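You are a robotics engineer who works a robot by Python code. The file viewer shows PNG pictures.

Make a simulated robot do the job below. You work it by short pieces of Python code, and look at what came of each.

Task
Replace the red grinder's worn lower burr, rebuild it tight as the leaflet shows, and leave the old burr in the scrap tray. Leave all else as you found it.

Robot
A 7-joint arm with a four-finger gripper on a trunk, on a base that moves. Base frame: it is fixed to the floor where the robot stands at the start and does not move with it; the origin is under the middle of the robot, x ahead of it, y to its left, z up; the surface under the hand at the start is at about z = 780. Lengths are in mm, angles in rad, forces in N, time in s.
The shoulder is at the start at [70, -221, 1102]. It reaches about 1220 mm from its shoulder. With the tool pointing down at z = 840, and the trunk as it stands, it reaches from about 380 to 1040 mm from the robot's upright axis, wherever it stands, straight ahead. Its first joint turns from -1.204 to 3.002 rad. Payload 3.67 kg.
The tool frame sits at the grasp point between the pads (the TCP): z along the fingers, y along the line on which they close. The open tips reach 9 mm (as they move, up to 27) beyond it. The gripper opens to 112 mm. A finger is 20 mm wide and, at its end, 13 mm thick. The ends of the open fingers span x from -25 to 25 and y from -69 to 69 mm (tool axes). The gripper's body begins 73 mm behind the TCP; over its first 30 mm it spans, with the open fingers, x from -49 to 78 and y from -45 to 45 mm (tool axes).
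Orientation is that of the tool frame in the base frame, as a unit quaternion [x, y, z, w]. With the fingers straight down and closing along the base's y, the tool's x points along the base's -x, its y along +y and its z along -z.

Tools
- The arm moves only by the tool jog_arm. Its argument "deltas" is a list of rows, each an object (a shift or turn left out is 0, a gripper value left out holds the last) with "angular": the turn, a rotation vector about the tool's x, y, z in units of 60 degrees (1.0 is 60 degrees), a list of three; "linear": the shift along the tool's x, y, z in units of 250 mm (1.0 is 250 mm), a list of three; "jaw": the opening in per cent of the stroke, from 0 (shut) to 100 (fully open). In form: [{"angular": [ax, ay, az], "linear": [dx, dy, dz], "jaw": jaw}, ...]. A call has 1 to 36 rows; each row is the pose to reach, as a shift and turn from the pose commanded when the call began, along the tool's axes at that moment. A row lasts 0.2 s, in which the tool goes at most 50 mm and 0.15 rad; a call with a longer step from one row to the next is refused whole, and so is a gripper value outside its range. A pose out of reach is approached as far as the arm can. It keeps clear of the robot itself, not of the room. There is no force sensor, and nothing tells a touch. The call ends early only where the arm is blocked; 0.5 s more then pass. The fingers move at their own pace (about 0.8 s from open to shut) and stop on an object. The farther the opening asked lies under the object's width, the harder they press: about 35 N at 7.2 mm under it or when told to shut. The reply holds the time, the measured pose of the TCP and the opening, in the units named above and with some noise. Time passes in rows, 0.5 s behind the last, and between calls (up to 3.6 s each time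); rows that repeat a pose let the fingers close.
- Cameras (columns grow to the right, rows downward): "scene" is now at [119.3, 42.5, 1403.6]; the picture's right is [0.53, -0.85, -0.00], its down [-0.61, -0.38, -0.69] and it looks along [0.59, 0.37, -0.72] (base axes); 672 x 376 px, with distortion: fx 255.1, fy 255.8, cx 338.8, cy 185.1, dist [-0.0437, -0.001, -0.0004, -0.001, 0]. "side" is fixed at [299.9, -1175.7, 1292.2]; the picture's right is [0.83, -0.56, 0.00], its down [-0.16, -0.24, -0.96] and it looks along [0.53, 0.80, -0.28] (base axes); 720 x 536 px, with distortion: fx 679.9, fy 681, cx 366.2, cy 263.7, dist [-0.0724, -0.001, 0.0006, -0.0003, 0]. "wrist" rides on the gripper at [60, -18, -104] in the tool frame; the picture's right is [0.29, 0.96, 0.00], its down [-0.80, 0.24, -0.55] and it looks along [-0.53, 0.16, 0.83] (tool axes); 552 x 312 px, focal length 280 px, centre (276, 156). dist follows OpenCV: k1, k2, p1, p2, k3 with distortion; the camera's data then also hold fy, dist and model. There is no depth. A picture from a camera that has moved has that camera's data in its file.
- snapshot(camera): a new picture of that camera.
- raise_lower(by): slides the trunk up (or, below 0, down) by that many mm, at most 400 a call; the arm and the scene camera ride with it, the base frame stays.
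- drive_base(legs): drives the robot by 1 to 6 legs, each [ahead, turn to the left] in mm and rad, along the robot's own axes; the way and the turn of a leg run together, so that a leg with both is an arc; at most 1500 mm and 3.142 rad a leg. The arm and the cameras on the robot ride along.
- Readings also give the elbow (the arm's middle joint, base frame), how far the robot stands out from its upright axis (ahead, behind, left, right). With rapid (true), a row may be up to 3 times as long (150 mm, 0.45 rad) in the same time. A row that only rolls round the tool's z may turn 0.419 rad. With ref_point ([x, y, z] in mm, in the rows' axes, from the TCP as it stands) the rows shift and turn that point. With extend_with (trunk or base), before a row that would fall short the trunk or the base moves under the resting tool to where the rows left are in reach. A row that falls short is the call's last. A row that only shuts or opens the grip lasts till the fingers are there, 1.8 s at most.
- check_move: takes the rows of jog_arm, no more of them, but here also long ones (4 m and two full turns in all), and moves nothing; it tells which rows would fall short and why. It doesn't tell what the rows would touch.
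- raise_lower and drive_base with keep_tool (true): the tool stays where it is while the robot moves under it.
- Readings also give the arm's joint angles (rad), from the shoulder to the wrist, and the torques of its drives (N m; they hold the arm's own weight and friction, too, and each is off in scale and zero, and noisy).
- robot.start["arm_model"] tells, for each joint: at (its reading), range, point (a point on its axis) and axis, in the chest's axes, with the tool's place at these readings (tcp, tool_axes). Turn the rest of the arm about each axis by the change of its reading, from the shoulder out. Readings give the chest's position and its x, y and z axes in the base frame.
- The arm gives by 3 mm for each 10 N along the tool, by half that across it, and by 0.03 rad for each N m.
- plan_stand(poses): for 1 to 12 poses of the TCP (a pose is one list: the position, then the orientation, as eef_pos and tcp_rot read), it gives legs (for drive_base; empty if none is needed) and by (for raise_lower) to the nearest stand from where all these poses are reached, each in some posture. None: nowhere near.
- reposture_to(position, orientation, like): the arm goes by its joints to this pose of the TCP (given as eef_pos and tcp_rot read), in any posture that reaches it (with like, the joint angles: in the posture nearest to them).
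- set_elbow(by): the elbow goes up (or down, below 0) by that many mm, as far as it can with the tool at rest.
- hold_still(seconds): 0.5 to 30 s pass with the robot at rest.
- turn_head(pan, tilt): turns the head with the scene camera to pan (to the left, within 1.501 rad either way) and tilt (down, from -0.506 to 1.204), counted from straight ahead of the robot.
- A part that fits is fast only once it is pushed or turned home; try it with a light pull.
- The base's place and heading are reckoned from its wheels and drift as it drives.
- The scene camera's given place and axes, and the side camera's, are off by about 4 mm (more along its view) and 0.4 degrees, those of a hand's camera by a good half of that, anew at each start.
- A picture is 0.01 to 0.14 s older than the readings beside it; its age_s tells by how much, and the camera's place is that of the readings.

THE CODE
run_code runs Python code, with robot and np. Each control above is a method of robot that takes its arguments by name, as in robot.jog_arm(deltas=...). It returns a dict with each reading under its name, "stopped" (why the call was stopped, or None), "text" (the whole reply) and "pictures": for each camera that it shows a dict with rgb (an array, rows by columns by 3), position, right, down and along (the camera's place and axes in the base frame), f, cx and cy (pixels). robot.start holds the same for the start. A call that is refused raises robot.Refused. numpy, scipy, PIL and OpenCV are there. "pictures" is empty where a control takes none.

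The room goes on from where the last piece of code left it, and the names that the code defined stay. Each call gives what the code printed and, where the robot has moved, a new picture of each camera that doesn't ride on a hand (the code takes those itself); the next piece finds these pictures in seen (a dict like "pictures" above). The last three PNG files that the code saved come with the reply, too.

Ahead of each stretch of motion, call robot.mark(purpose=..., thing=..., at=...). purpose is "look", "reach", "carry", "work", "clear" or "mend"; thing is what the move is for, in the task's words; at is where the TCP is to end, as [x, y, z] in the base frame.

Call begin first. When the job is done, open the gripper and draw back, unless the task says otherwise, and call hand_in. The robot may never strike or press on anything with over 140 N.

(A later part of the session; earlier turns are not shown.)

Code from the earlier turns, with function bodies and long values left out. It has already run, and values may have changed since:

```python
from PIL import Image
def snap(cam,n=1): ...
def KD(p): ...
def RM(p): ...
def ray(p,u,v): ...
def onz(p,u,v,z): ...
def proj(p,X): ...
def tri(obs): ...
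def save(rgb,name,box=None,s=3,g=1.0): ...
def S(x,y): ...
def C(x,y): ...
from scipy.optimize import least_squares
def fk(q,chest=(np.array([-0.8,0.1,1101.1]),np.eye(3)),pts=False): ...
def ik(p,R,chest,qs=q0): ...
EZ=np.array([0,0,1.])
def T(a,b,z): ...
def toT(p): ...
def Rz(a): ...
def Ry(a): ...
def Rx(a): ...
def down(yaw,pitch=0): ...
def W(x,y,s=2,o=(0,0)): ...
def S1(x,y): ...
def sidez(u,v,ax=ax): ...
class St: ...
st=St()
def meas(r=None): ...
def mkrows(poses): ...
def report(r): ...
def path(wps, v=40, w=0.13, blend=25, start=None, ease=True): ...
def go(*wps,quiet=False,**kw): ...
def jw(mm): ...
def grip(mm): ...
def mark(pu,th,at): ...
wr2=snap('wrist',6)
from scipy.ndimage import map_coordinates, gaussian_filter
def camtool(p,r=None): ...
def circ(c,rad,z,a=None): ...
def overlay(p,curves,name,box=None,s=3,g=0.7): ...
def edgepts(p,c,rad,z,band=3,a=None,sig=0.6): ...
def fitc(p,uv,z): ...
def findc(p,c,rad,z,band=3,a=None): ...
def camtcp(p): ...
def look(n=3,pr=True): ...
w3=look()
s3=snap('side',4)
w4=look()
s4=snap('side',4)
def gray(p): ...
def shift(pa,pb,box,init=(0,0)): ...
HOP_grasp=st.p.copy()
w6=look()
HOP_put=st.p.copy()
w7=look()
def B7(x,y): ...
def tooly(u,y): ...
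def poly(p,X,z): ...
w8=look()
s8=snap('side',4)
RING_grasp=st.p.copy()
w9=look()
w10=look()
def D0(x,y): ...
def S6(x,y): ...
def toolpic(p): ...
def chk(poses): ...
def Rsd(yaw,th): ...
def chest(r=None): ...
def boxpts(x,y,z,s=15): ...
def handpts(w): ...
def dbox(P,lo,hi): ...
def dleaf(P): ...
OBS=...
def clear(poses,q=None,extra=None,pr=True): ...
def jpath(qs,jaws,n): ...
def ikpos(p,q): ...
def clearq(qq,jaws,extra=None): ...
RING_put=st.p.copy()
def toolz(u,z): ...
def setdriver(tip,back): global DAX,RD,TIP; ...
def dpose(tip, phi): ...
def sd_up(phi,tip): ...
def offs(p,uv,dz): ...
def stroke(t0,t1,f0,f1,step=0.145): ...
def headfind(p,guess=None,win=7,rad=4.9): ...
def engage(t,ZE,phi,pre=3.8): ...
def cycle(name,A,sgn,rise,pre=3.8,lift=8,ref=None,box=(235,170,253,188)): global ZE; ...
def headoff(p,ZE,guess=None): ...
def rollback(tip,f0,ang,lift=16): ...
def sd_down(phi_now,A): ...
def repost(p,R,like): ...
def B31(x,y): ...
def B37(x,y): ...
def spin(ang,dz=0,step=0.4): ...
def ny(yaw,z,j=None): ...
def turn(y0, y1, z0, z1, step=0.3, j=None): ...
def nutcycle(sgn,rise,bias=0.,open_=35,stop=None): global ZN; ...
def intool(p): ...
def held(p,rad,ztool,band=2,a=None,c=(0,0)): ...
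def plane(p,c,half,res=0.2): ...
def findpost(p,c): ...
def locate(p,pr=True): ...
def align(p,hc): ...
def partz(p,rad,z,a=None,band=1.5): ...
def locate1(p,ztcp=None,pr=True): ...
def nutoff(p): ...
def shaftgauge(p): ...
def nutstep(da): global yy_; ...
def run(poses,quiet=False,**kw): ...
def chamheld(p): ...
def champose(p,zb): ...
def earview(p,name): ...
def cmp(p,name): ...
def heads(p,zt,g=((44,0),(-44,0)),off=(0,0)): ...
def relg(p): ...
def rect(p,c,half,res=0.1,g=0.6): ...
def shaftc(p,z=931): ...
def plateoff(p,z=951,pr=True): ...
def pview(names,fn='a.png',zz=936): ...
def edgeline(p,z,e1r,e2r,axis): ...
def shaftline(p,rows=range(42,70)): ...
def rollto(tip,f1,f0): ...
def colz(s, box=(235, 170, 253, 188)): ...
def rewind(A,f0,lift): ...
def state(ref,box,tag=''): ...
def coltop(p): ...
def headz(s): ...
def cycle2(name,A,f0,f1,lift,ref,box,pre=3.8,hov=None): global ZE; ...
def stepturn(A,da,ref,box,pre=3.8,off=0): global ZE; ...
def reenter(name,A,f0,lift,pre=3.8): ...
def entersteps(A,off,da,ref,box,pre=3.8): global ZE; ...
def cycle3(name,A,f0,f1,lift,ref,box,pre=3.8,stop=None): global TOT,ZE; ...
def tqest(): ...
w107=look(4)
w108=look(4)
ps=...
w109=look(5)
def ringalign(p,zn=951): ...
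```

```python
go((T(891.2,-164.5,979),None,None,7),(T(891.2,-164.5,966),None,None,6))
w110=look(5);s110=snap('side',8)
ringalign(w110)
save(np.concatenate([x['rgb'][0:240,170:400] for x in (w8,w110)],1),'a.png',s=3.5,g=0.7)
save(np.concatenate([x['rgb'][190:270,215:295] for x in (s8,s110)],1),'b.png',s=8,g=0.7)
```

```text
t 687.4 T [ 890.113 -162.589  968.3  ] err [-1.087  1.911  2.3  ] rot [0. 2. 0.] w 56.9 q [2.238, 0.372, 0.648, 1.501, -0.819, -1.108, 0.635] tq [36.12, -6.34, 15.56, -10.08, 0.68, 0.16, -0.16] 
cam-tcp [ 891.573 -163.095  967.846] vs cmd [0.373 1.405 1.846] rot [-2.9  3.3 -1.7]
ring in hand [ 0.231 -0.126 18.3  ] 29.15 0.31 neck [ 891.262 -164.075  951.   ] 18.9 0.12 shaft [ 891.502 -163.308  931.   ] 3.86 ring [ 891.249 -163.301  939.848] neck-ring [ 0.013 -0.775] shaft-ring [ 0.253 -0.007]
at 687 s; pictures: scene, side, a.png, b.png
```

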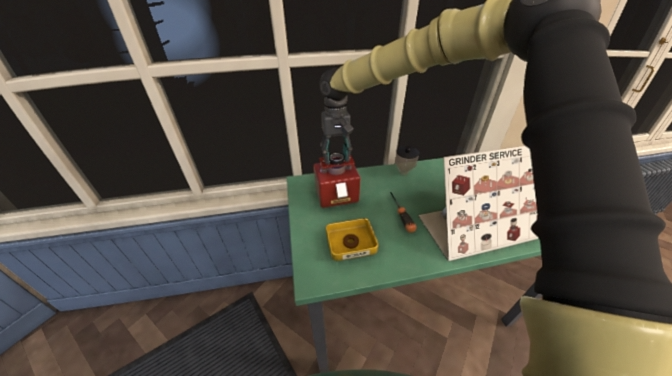

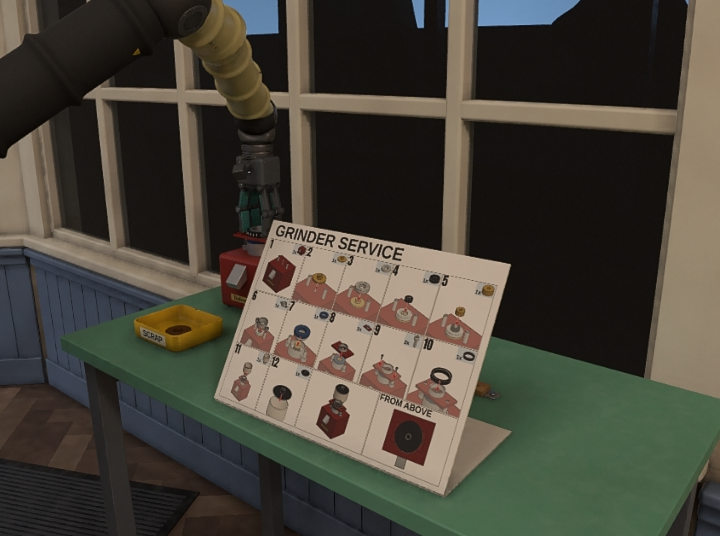

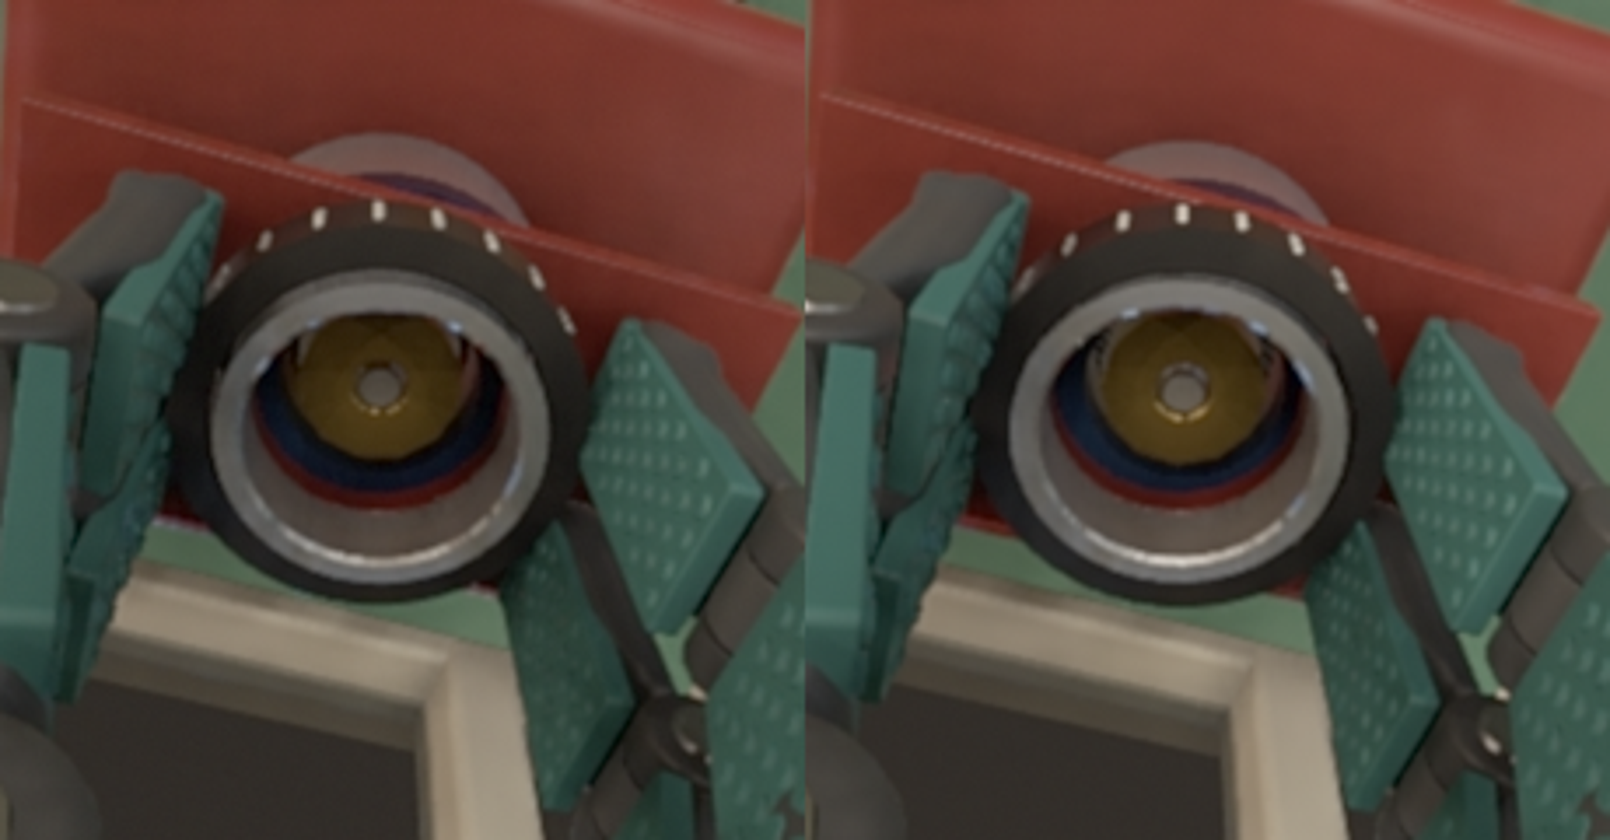

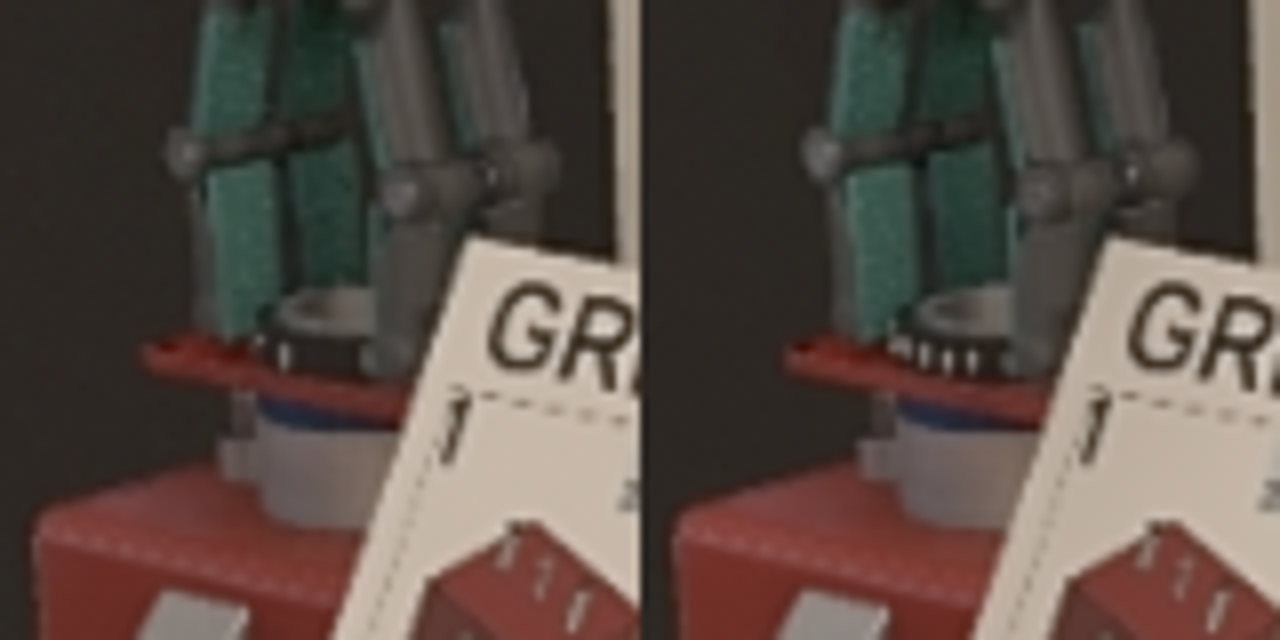

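```python
mark('clear','black ring',T(891.3,-164.5,995))
grip(72)
go((T(891.3,-164.5,980),None,None,14),(T(891.3,-164.5,995),None,jw(84),20))
w111=look(6);s111=snap('side',8)
save(np.concatenate([x['rgb'][0:200,170:400] for x in (w7,w111)],1),'a.png',s=3.8,g=0.7)
save(np.concatenate([np.concatenate([x['rgb'] for x in (w3,w4)],1),np.concatenate([x['rgb'] for x in (wr2,w6)],1)],0),'b.png',s=1.5,g=0.7)
for nm in ['wr2','w3','w4','w6']: print(nm,toT(camtcp(globals()[nm])[0]))
```

```text
t 688.0 T [ 892.091 -163.956  966.7  ] err [0.891 0.544 0.7  ] rot [1. 4. 0.] w 71.7 q [2.236, 0.374, 0.646, 1.501, -0.819, -1.105, 0.634] tq [37.55, -4.9, 15.42, -11.44, 0.34, -0.16, -0.03] 
t 689.2 T [ 892.148 -163.449  994.   ] err [ 0.848  1.051 -1.   ] rot [ 3.  4. -2.] w 84.4 q [2.26, 0.379, 0.661, 1.489, -0.805, -1.145, 0.625] tq [38.93, -5.71, 16.93, -12.99, 0.24, -0.15, -0.01] 
cam-tcp [ 892.467 -164.333  994.55 ] vs cmd [ 1.167  0.167 -0.45 ] rot [ 1.5  4.7 -1.7]
wr2 [ 883.988 -164.649 1099.909]
w3 [ 891.45  -162.475 1023.767]
w4 [ 891.742 -161.644 1030.008]
w6 [ 976.59  -469.505  867.221]
at 689 s; pictures: scene, side, a.png, b.png
```

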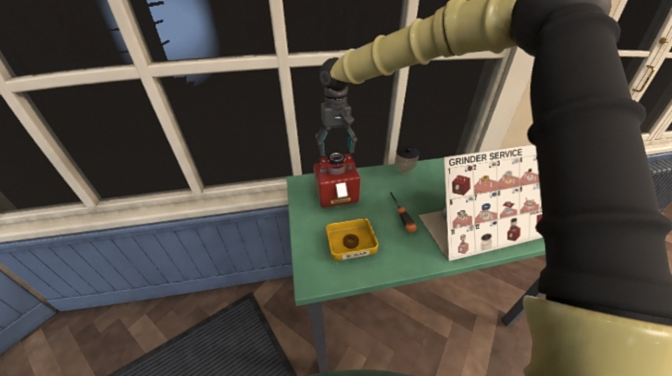

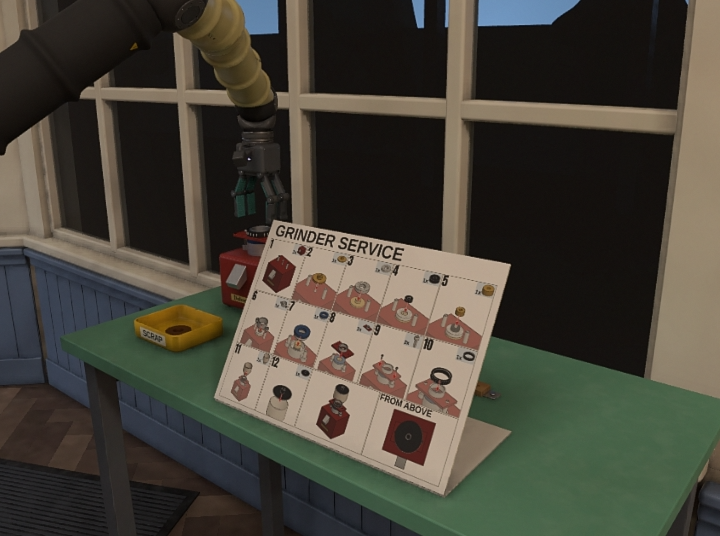

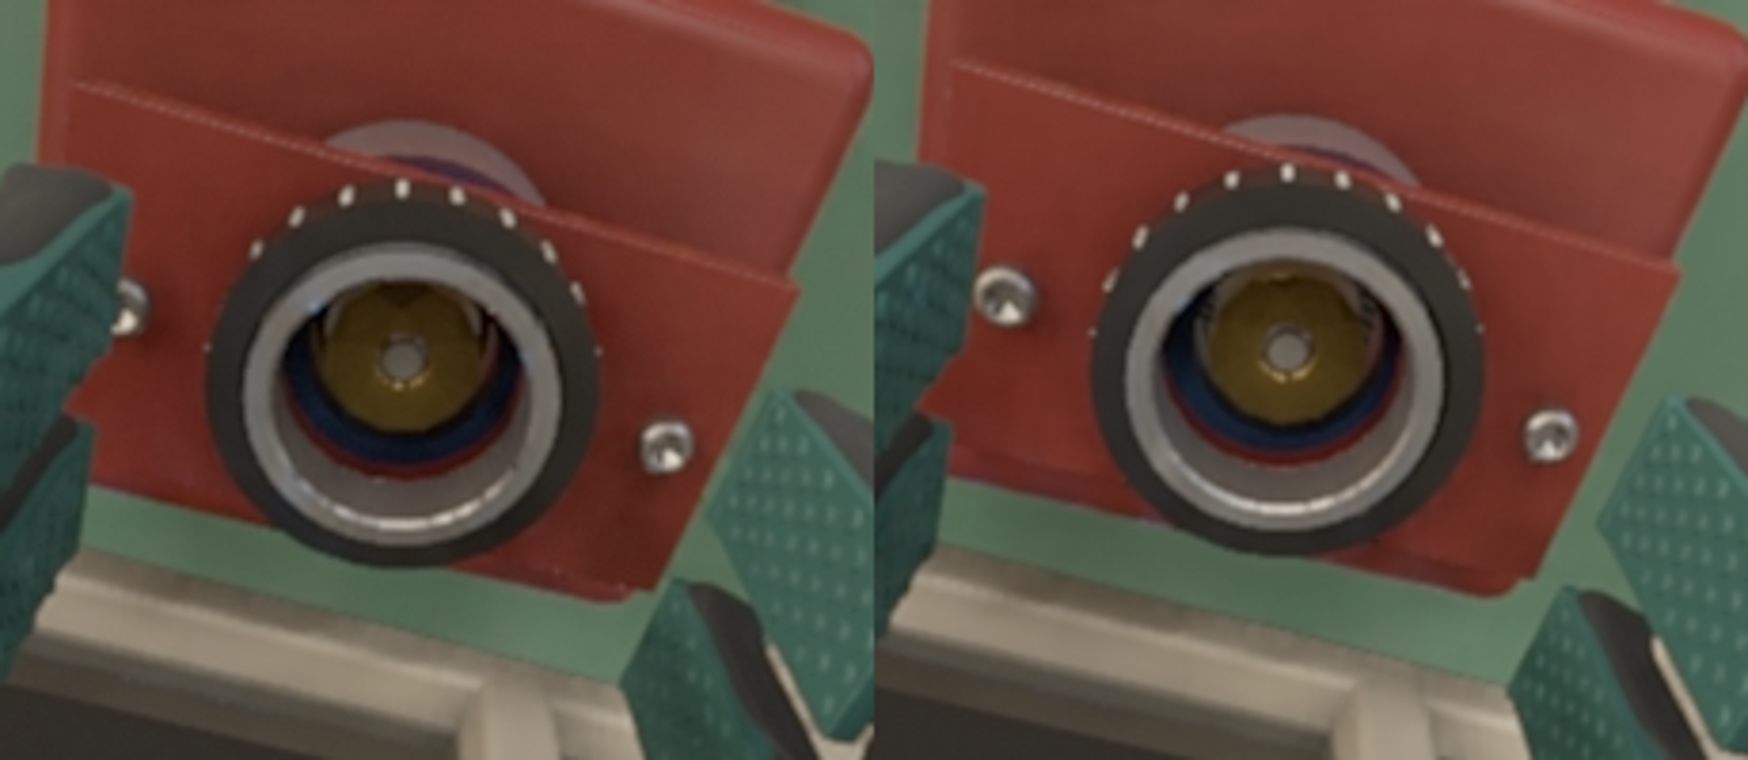

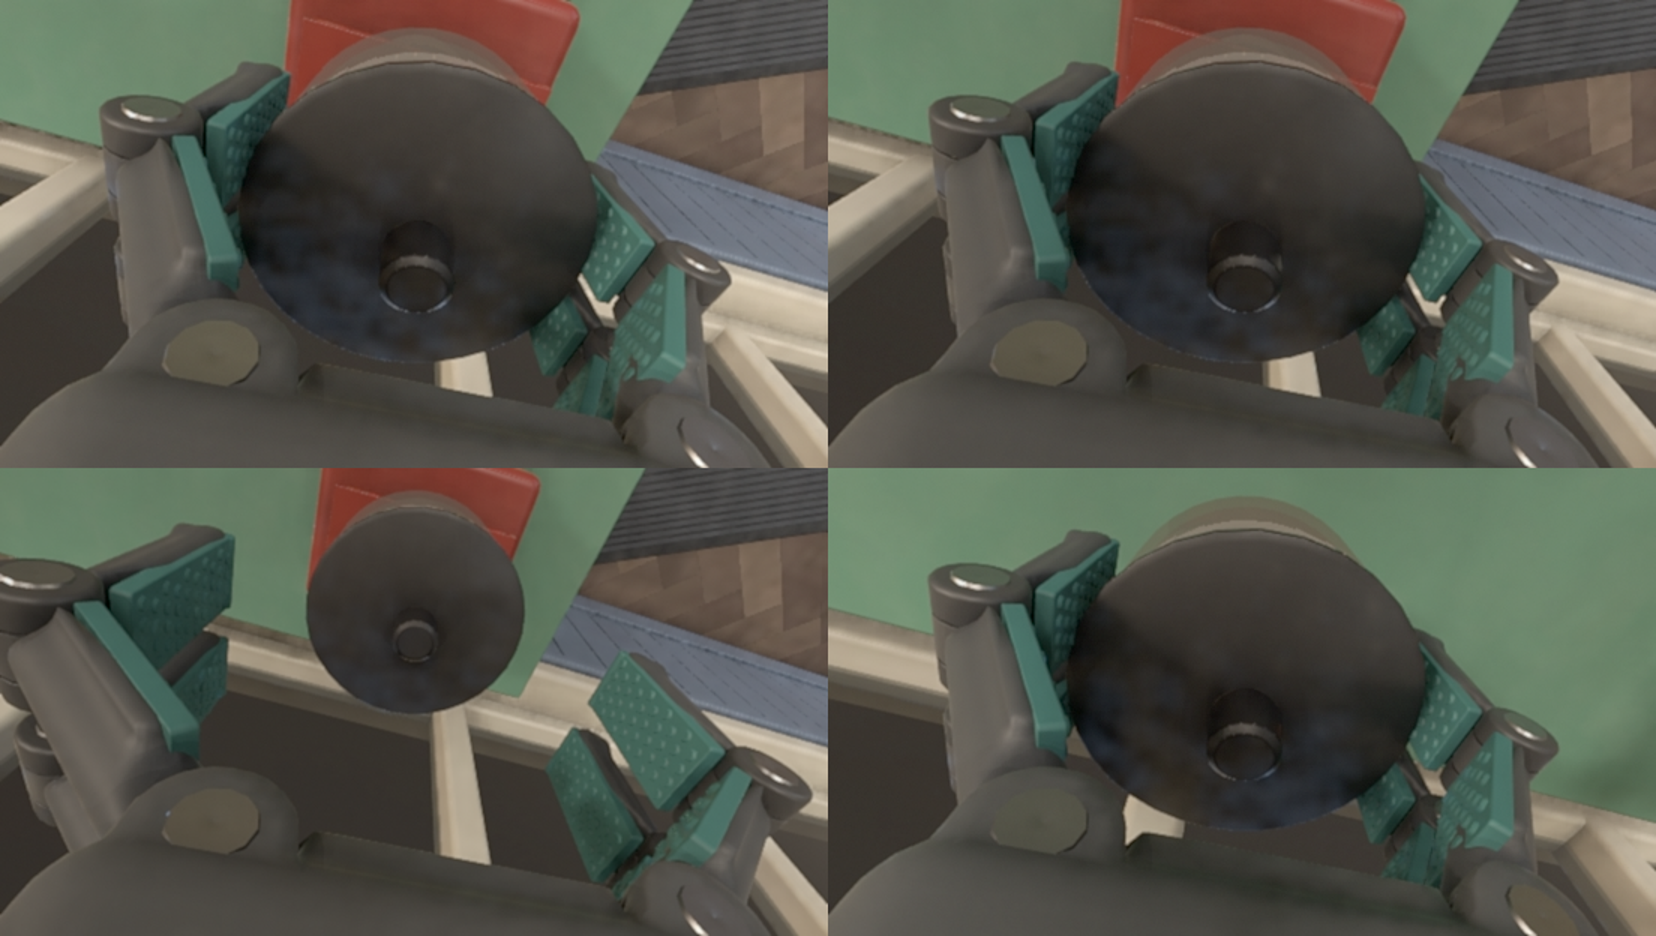

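```python
OBS['top']=((862,-222,900),(922,-106,953))
ps=path([(T(905,-215,1005),None,jw(100)),(T(972,-455,965),None,100),(T(975.5,-469.7,925),None,None,25)])
clear(ps)
mark('reach','hopper',HOP_put)
run(ps);print(st.r['elbow'])
w112=look(4)
save(w112['rgb'],'a.png',s=2,g=0.7)
for nm in ('w3','w6'):
    print(nm,[held(globals()[nm],45,zt,3) for zt in (-12,-16,-20)])
```

```text
{'leaf': 127, 'table': 125, 'body': 70, 'top': 20, 'hopper': 3, 'tray': 212, 'driver': 126, 'ikerr': 0} q end [ 2.068  0.605  0.593  1.098 -0.863 -1.229  0.153]
t 691.9 T [ 973.857 -470.122  923.6  ] err [-1.643 -0.422 -1.4  ] rot [-2.  2.  2.] w 111.5 q [2.073, 0.6, 0.583, 1.103, -0.857, -1.225, 0.152] tq [41.81, -13.19, 15.52, -12.06, 0.12, -0.06, -0.02] 
[649.7, -326.9, 1288.4]
cam-tcp [ 975.85  -468.221  924.573] vs cmd [ 0.35   1.479 -0.427] rot [-2.1 -0.2 -0.3]
w3 [(array([ -1.121,   0.255, -12.   ]), np.float64(46.2), np.float64(0.22)), (array([  1.573,  -0.604, -16.   ]), np.float64(44.17), np.float64(0.21)), (array([  0.519,  -0.701, -20.   ]), np.float64(45.78), np.float64(0.41))]
w6 [(array([ -1.074,   0.21 , -12.   ]), np.float64(46.18), np.float64(0.18)), (array([  1.603,  -0.663, -16.   ]), np.float64(44.15), np.float64(0.18)), (array([ -0.058,  -2.005, -20.   ]), np.float64(46.04), np.float64(0.49))]
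at 692 s; pictures: scene, side, a.png
```

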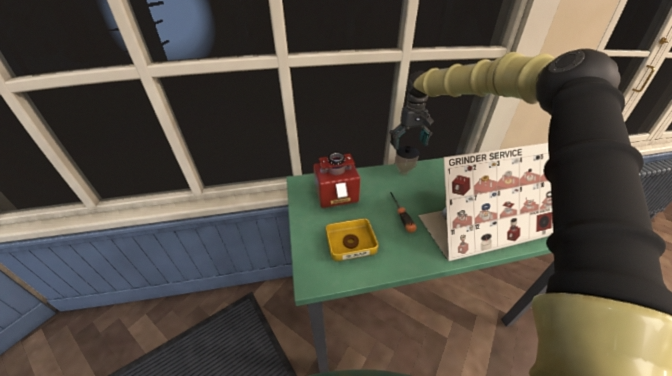

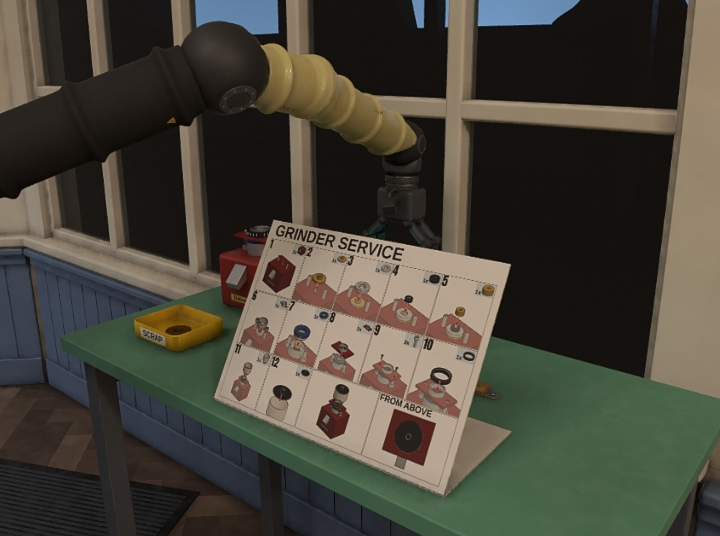

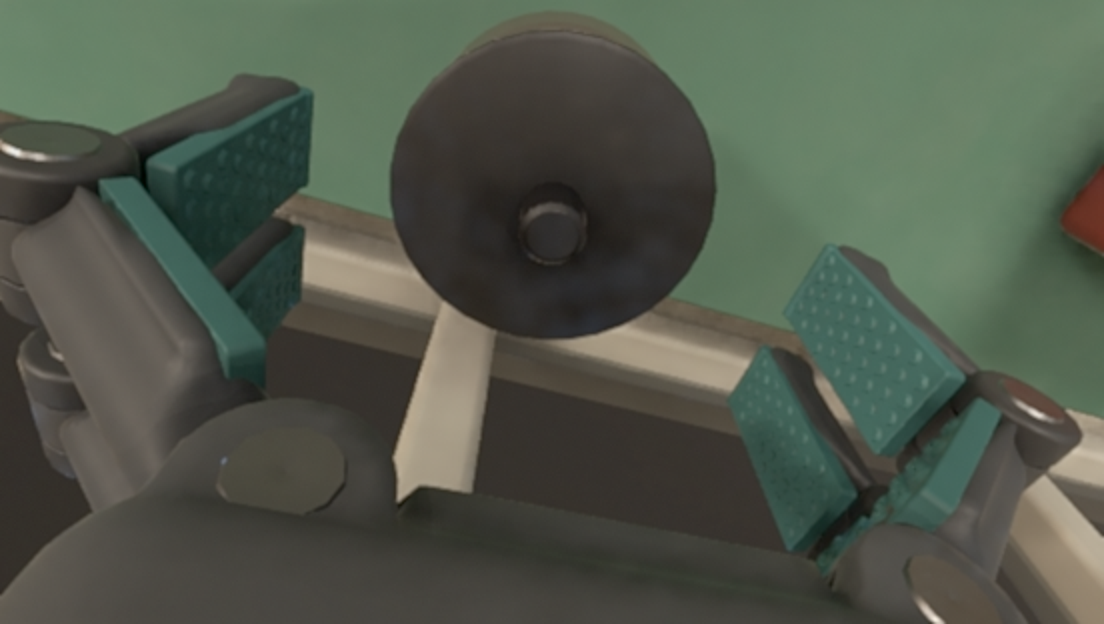

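```python
print(held(w6,45,-14.4,2))
c,rad,e=findc(w112,T(976.3,-469.7,0),45,881.6,3);print(toT(c),rad,e)
c6,rad,e=findc(w6,T(976.3,-469.7,0),45,881.6,2);print(toT(c6),rad,e)
go((T(975.6,-470.0,885),None,None,22),(T(975.6,-470.0,867),None,None,12))
w113=look(4);print(held(w113,45,-14.4,2.5))
save(np.concatenate([x['rgb'][:,120:440] for x in (w6,w113)],1),'a.png',s=2.5,g=0.7)
```

```text
(array([  0.531,  -0.305, -14.4  ]), np.float64(44.96), np.float64(0.18))
[ 975.666 -469.356  881.6  ] 44.95022458655478 0.0743570444937447
[ 976.083 -469.825  881.6  ] 44.97219836147779 0.15169400728053262
t 693.3 T [ 977.1   -471.472  867.   ] err [ 1.5   -1.472 -0.   ] rot [-2.  2.  2.] w 111.5 q [2.007, 0.6, 0.579, 1.098, -0.866, -1.161, 0.152] tq [41.05, -12.83, 15.89, -12.0, 0.3, 0.01, -0.05] 
cam-tcp [ 977.399 -470.621  867.056] vs cmd [ 1.799 -0.621  0.056] rot [-0.9  2.1  0.4]
(array([  1.794,   0.851, -14.4  ]), np.float64(44.74), np.float64(0.12))
at 693 s; pictures: scene, side, a.png
```

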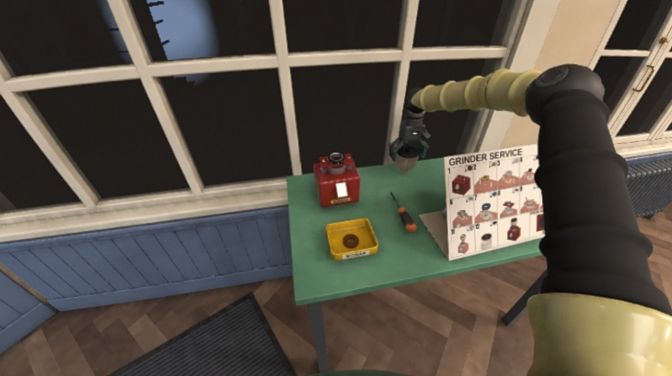

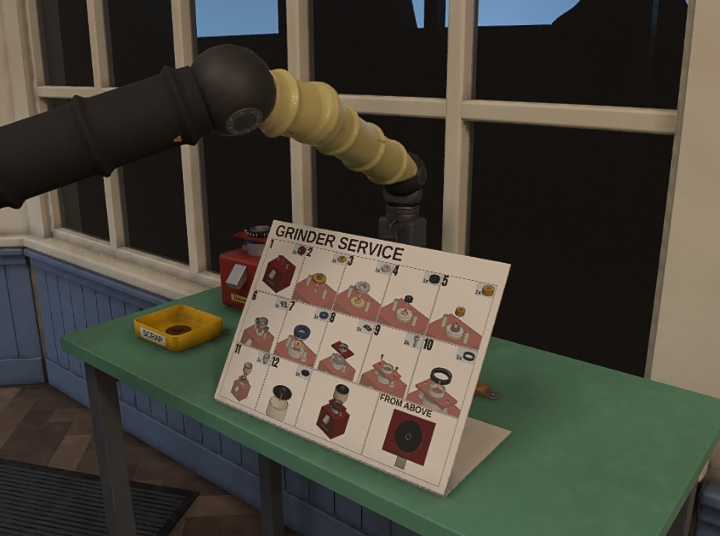

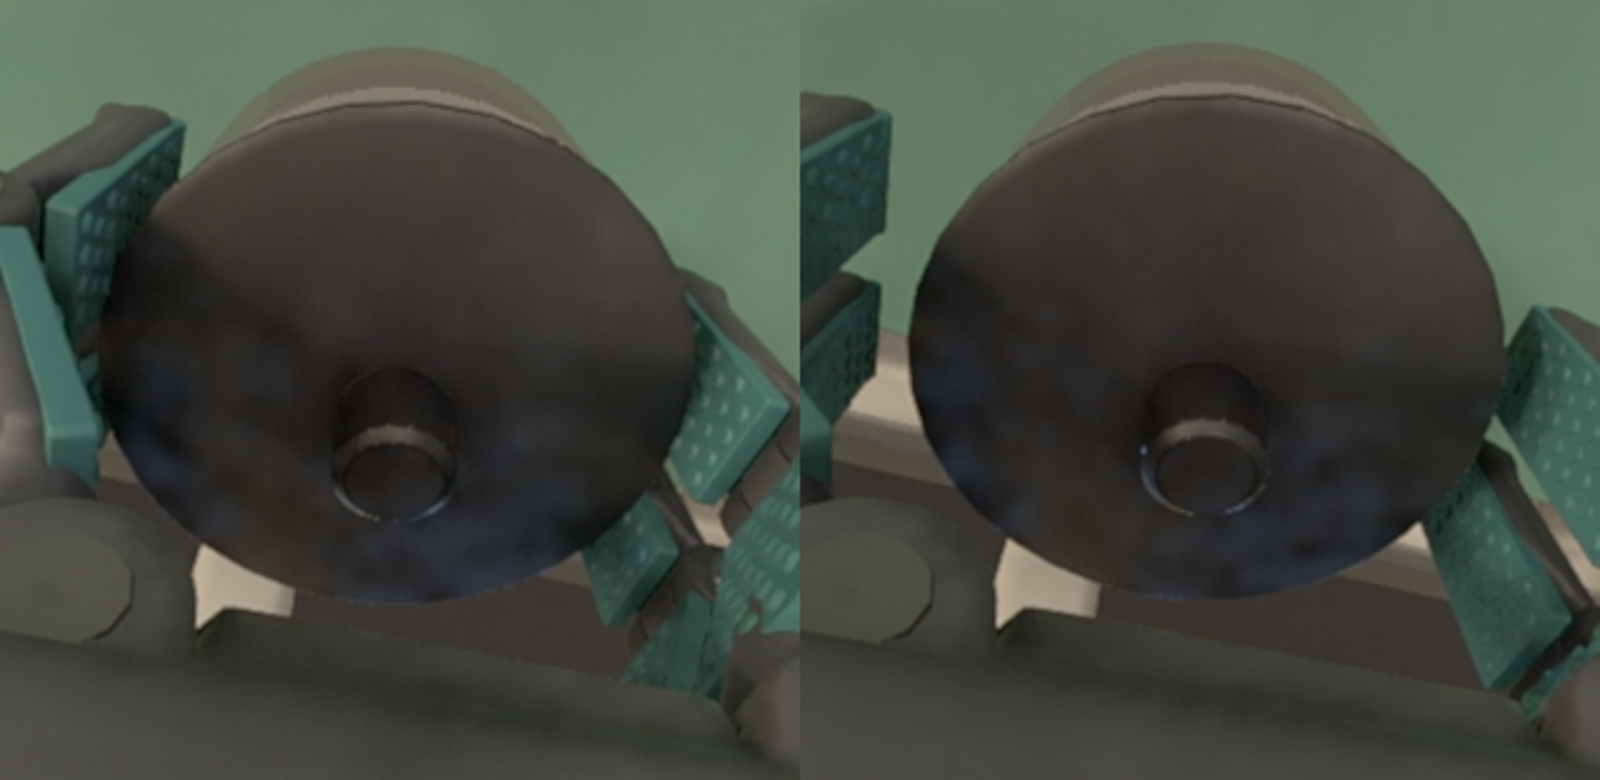

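```python
p=T(974.4,-468.9,866.8)
run([(p,st.R,jw(104)),(p,st.R,jw(96)),(p,st.R,jw(80))])
w114=look(3);print(held(w114,45,-14.4,2.5))
mark('carry','hopper',HOP_grasp)
ps=path([(p+EZ*25,None,None,15),(T(955,-410,1010),None,None,36),(T(912,-255,1068),None,None,36),(T(890.8,-164.2,1062),None,None,28),(T(890.8,-164.2,1043),None,None,12)])
clear(ps,extra=np.r_[boxpts((-19,19),(-19,19),(60,87)),boxpts((-45,45),(-45,45),(0,65))])
run(ps)
w115=look(5);s115=snap('side',12);print(held(w115,45,-14.4,2.5))
save(np.concatenate([x['rgb'][170:270,215:300] for x in (s3,s4,s115)],1),'a.png',s=7,g=0.7)
save(np.concatenate([x['rgb'][:200,140:440] for x in (w4,w115)],1),'b.png',s=3,g=0.7)
```

```text
t 694.6 T [ 976.161 -469.808  867.5  ] err [ 1.761 -0.908  0.7  ] rot [0. 0. 2.] w 88.9 q [2.009, 0.6, 0.579, 1.103, -0.864, -1.161, 0.154] tq [40.49, -11.03, 14.95, -12.69, -0.1, -0.1, 0.07] 
cam-tcp [ 975.989 -470.081  867.432] vs cmd [ 1.589 -1.181  0.632] rot [-0.1  1.1 -0.1]
(array([  1.054,  -0.598, -14.4  ]), np.float64(44.5), np.float64(0.12))
{'leaf': 94, 'table': 6, 'body': 56, 'top': 3, 'hopper': -45, 'tray': 196, 'driver': 76, 'ikerr': 0} q end [ 2.312  0.374  0.665  1.466 -0.77  -1.202  0.602]
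t 698.8 T [ 889.185 -164.182 1042.4  ] err [-1.615  0.018 -0.6  ] rot [0. 0. 2.] w 88.9 q [2.306, 0.382, 0.679, 1.47, -0.784, -1.21, 0.611] tq [38.99, -6.2, 17.36, -14.01, 0.07, -0.18, 0.0] 
cam-tcp [ 889.991 -163.644 1042.03 ] vs cmd [-0.809  0.556 -0.97 ] rot [-0.3  2.7 -1.2]
(array([  1.065,  -0.611, -14.4  ]), np.float64(44.47), np.float64(0.15))
at 699 s; pictures: scene, side, a.png, b.png
```

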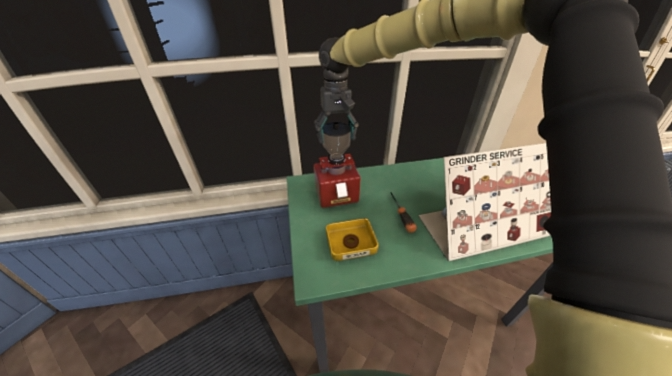

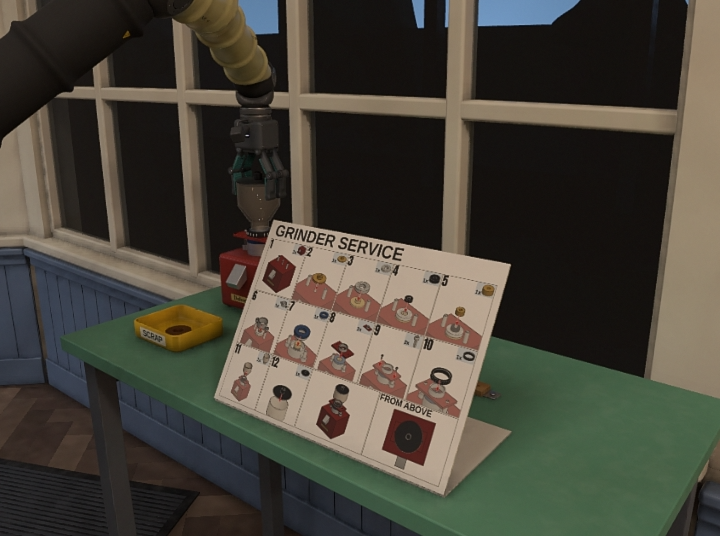

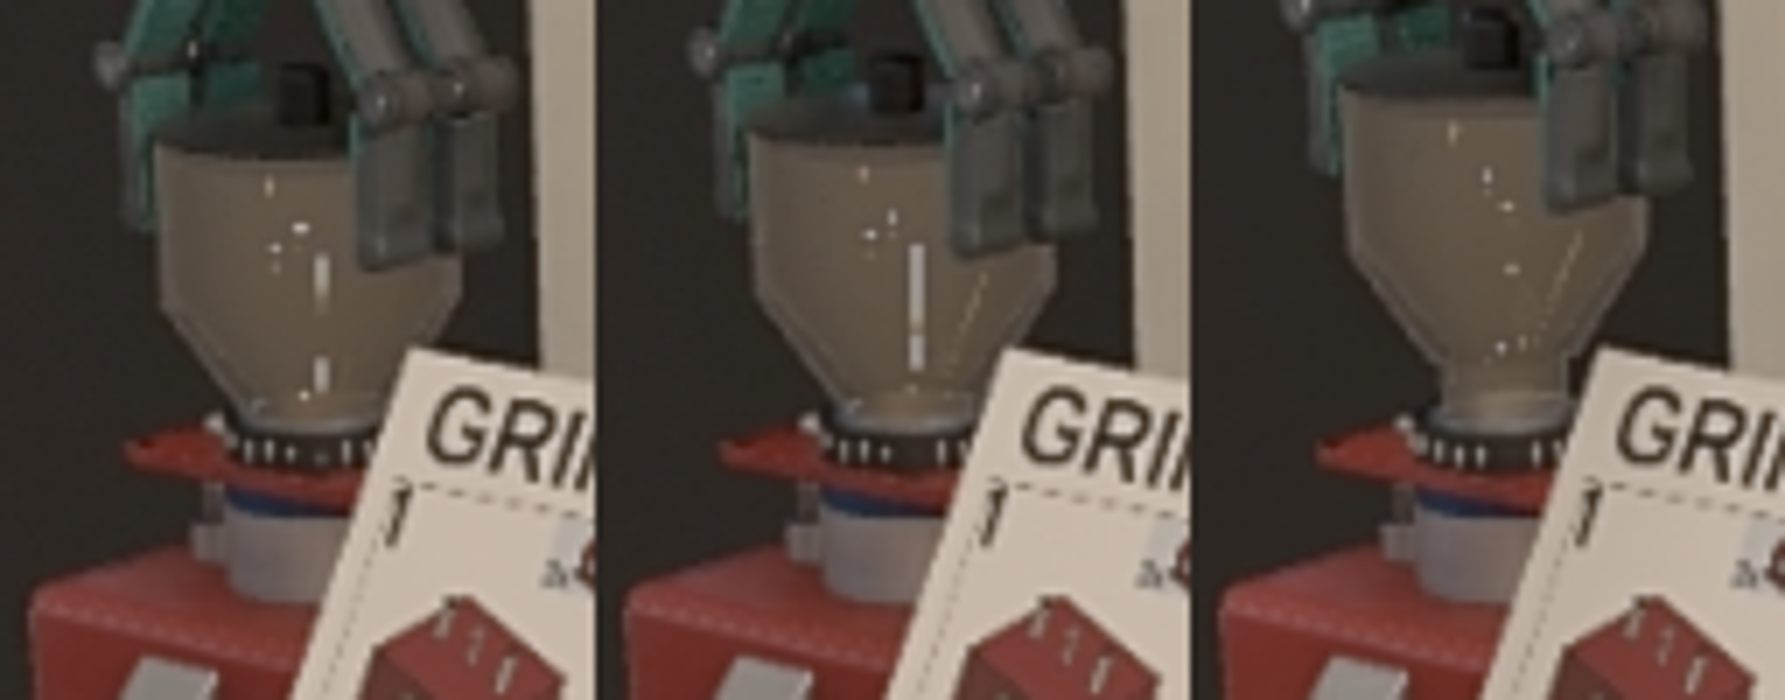

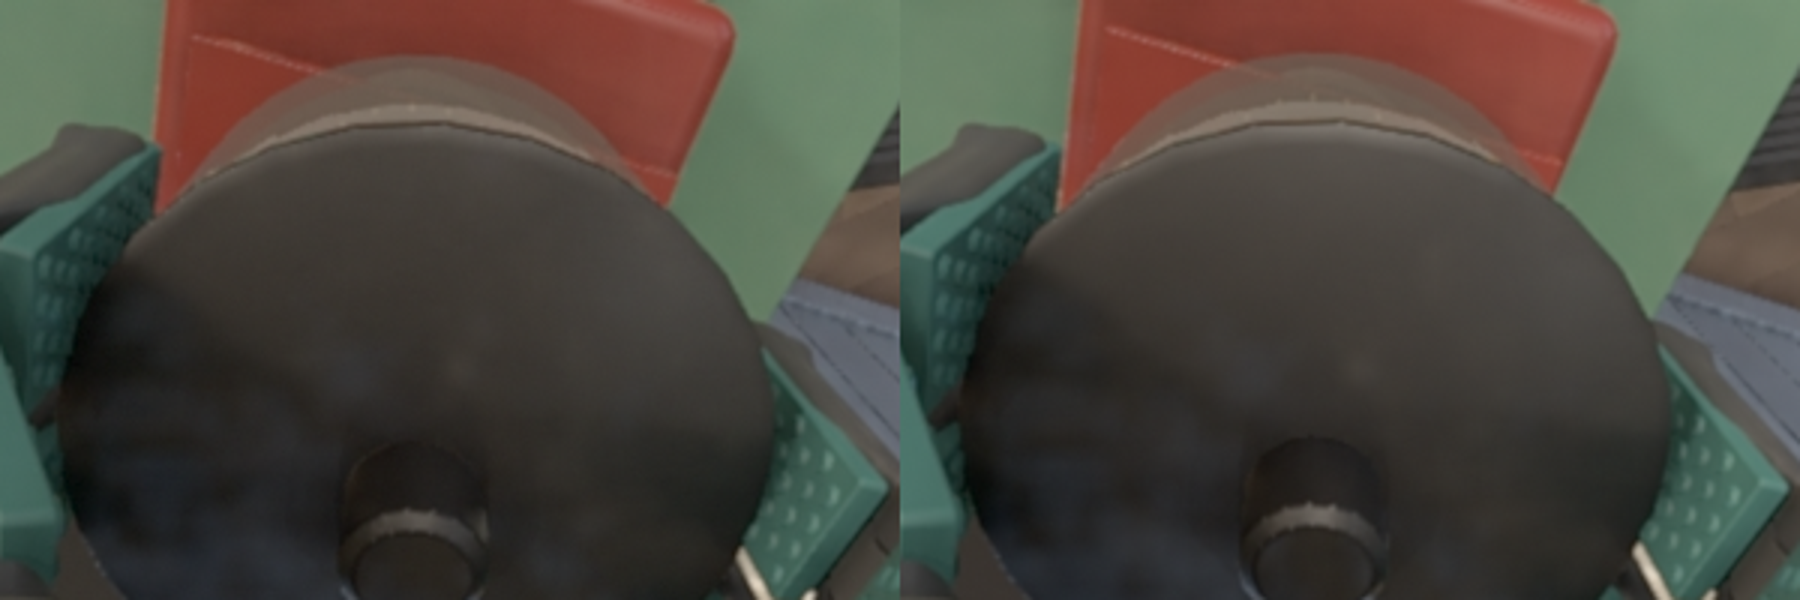

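```python
def lineat(p,z,e1r,e2r,axis,ch=1):
    out=[];us=np.arange(*e2r,1.0) if axis==0 else np.arange(*e1r,1.0);vs=np.arange(*(e1r if axis==0 else e2r),0.1)
    for u in us:
        X=np.array([T(v,u,z) if axis==0 else T(u,v,z) for v in vs]);uv=proj(p,X)
        f=map_coordinates(p['rgb'][...,ch],[uv[:,1],uv[:,0]],order=3,mode='nearest');g_=np.abs(np.gradient(gaussian_filter(f,5)));out.append((u,vs[g_.argmax()]))
    out=np.array(out);u0=out[:,0].mean();r=least_squares(lambda x:x[0]*(out[:,0]-u0)+x[1]-out[:,1],[0,np.median(out[:,1])],loss='soft_l1',f_scale=0.1);return r.x.round(2),round(np.median(abs(r.fun)),2)
ims=[]
for nm in ['w3','w4','w115','w7','w111']:
    p=globals()[nm];a,R=camtcp(p)
    im=rect(p,np.r_[a[:2],936],75,0.2)[350:,:];ims.append(im)
    print(nm,toT(a),'body right edge',lineat(p,897,(830,870),(-242,-230),1),'left',lineat(p,897,(840,875),(-98,-86),1))
Image.fromarray(np.concatenate([np.concatenate(ims[:2],1),np.concatenate([ims[2],ims[2]*0],1),np.concatenate(ims[3:],1)],0)).save('a.png')
def edgesx(s,y,x0,x1):
    g=gray(s);xs=np.arange(x0,x1,0.05);v=np.mean([map_coordinates(s['rgb'].mean(2),[np.full_like(xs,y+d),xs],order=3) for d in (-1,0,1)],0);return xs[np.abs(np.gradient(v)).argmax()].round(2)
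print('hopper left edge',edgesx(s3,207,235,242),edgesx(s4,205,235,242),edgesx(s115,199,234,241))
print('right',edgesx(s3,210,277,284),edgesx(s4,208,277,284),edgesx(s115,202,277,284))
print('plate',shift(s3,s115,(230,229,244,240))*2.1)
```

```text
w3 [ 891.45  -162.475 1023.767] body right edge (array([   0.13, -235.47]), np.float64(0.03)) left (array([  0.04, -95.44]), np.float64(0.19))
w4 [ 891.742 -161.644 1030.008] body right edge (array([   0.14, -235.23]), np.float64(0.03)) left (array([  0.03, -93.46]), np.float64(0.07))
w115 [ 889.991 -163.644 1042.03 ] body right edge (array([   0.14, -235.46]), np.float64(0.03)) left (array([  0.03, -95.01]), np.float64(0.05))
w7 [ 891.111 -163.024  994.574] body right edge (array([   0.11, -236.1 ]), np.float64(0.03)) left (array([  0.03, -96.13]), np.float64(0.06))
w111 [ 892.467 -164.333  994.55 ] body right edge (array([   0.11, -235.37]), np.float64(0.04)) left (array([  0.04, -96.  ]), np.float64(0.17))
hopper left edge 237.35 237.1 236.55
right 280.5 280.4 279.65
plate [0.164 0.241]
at 699 s; pictures: a.png
```

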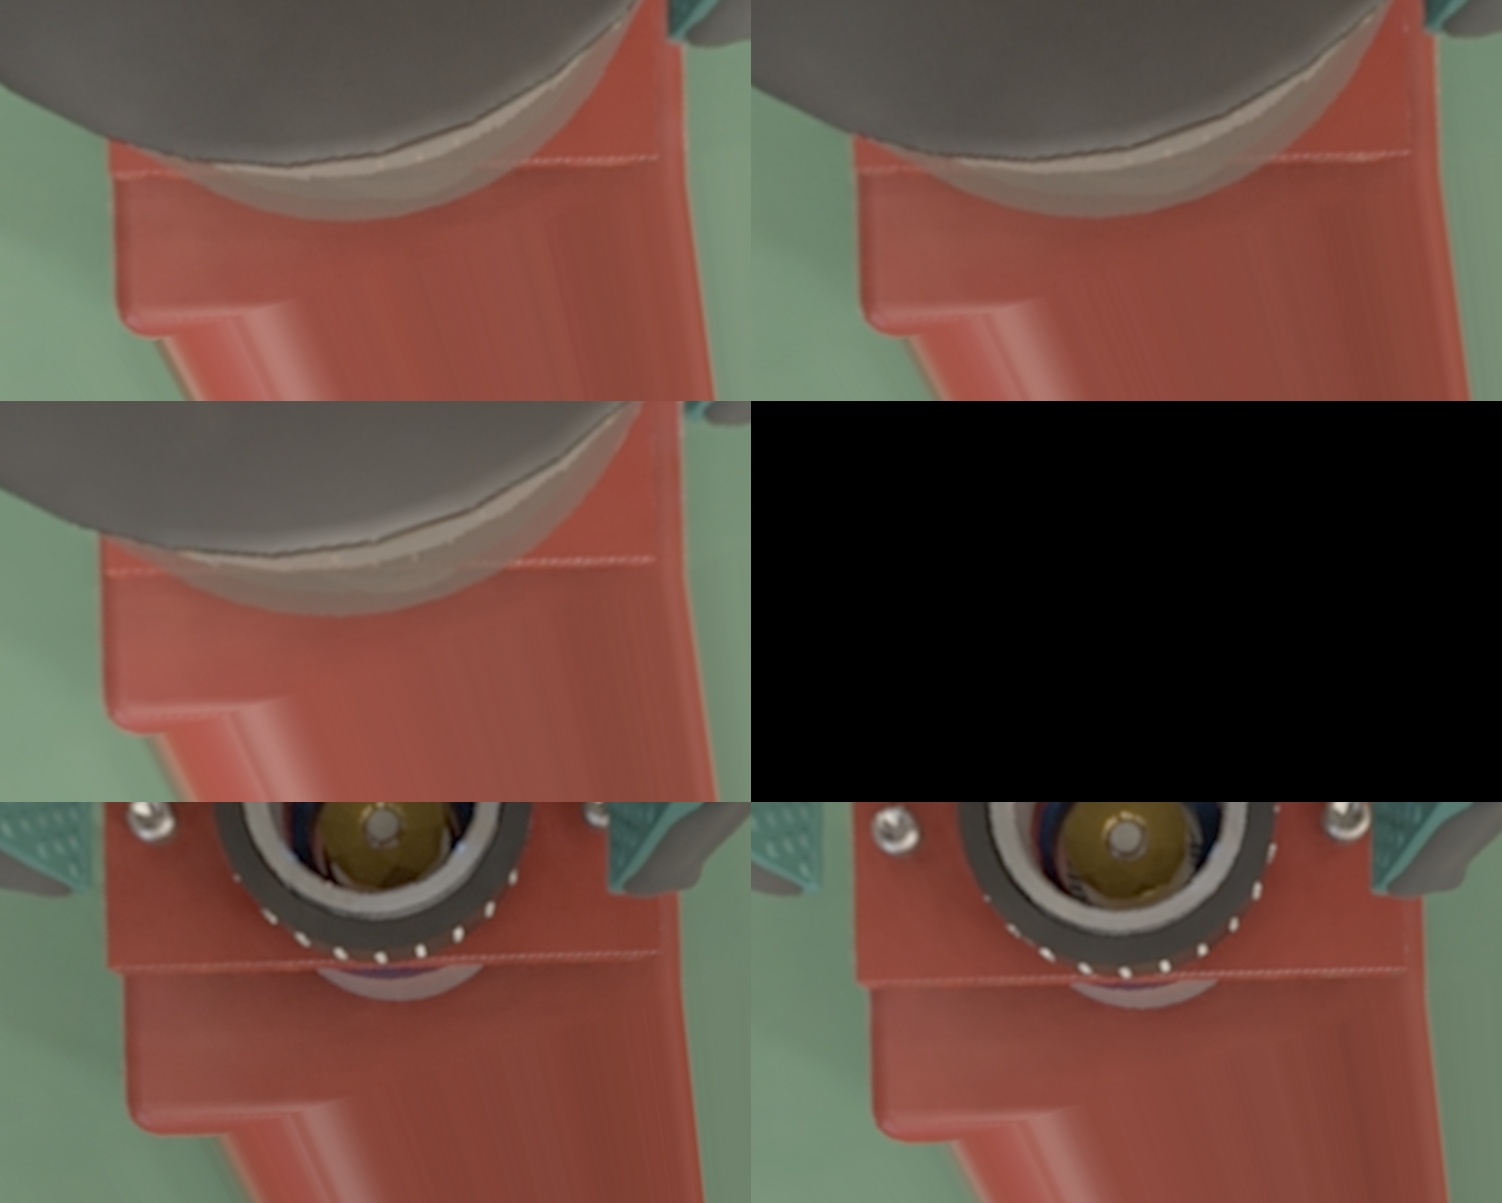

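```python
go((T(891.1,-164.0,1035),None,None,5))
m,_=meas()
if m[2]-st.p[2]<1.8:
    go((T(891.1,-164.0,1022.8),None,None,5))
w116=look(5);s116=snap('side',12);print(held(w116,45,-14.4,2.5))
save(np.concatenate([x['rgb'][170:270,215:300] for x in (s3,s116)],1),'a.png',s=8,g=0.7)
print('hopper vs original seat',shift(s3,s116,(240,212,262,226))*2.1,shift(s3,s116,(236,186,262,198))*2.1)
```

```text
t 699.7 T [ 890.934 -164.951 1034.3  ] err [-0.166 -0.951 -0.7  ] rot [ 2. -0.  2.] w 88.9 q [2.3, 0.382, 0.674, 1.473, -0.785, -1.197, 0.611] tq [38.65, -4.77, 16.85, -13.43, 0.27, -0.26, -0.13] 
t 700.7 T [ 890.48  -164.071 1024.7  ] err [-0.62  -0.071  1.9  ] rot [0. 0. 2.] w 88.9 q [2.292, 0.379, 0.668, 1.475, -0.787, -1.183, 0.613] tq [35.49, -5.63, 14.13, -11.94, -0.25, 0.05, -0.09] 
cam-tcp [ 891.514 -163.281 1025.339] vs cmd [0.414 0.719 2.539] rot [-0.2  2.6  0.7]
(array([  1.081,  -0.577, -14.4  ]), np.float64(44.49), np.float64(0.13))
hopper vs original seat [-2.892 -4.578] [1.037 0.825]
at 701 s; pictures: scene, side, a.png
```

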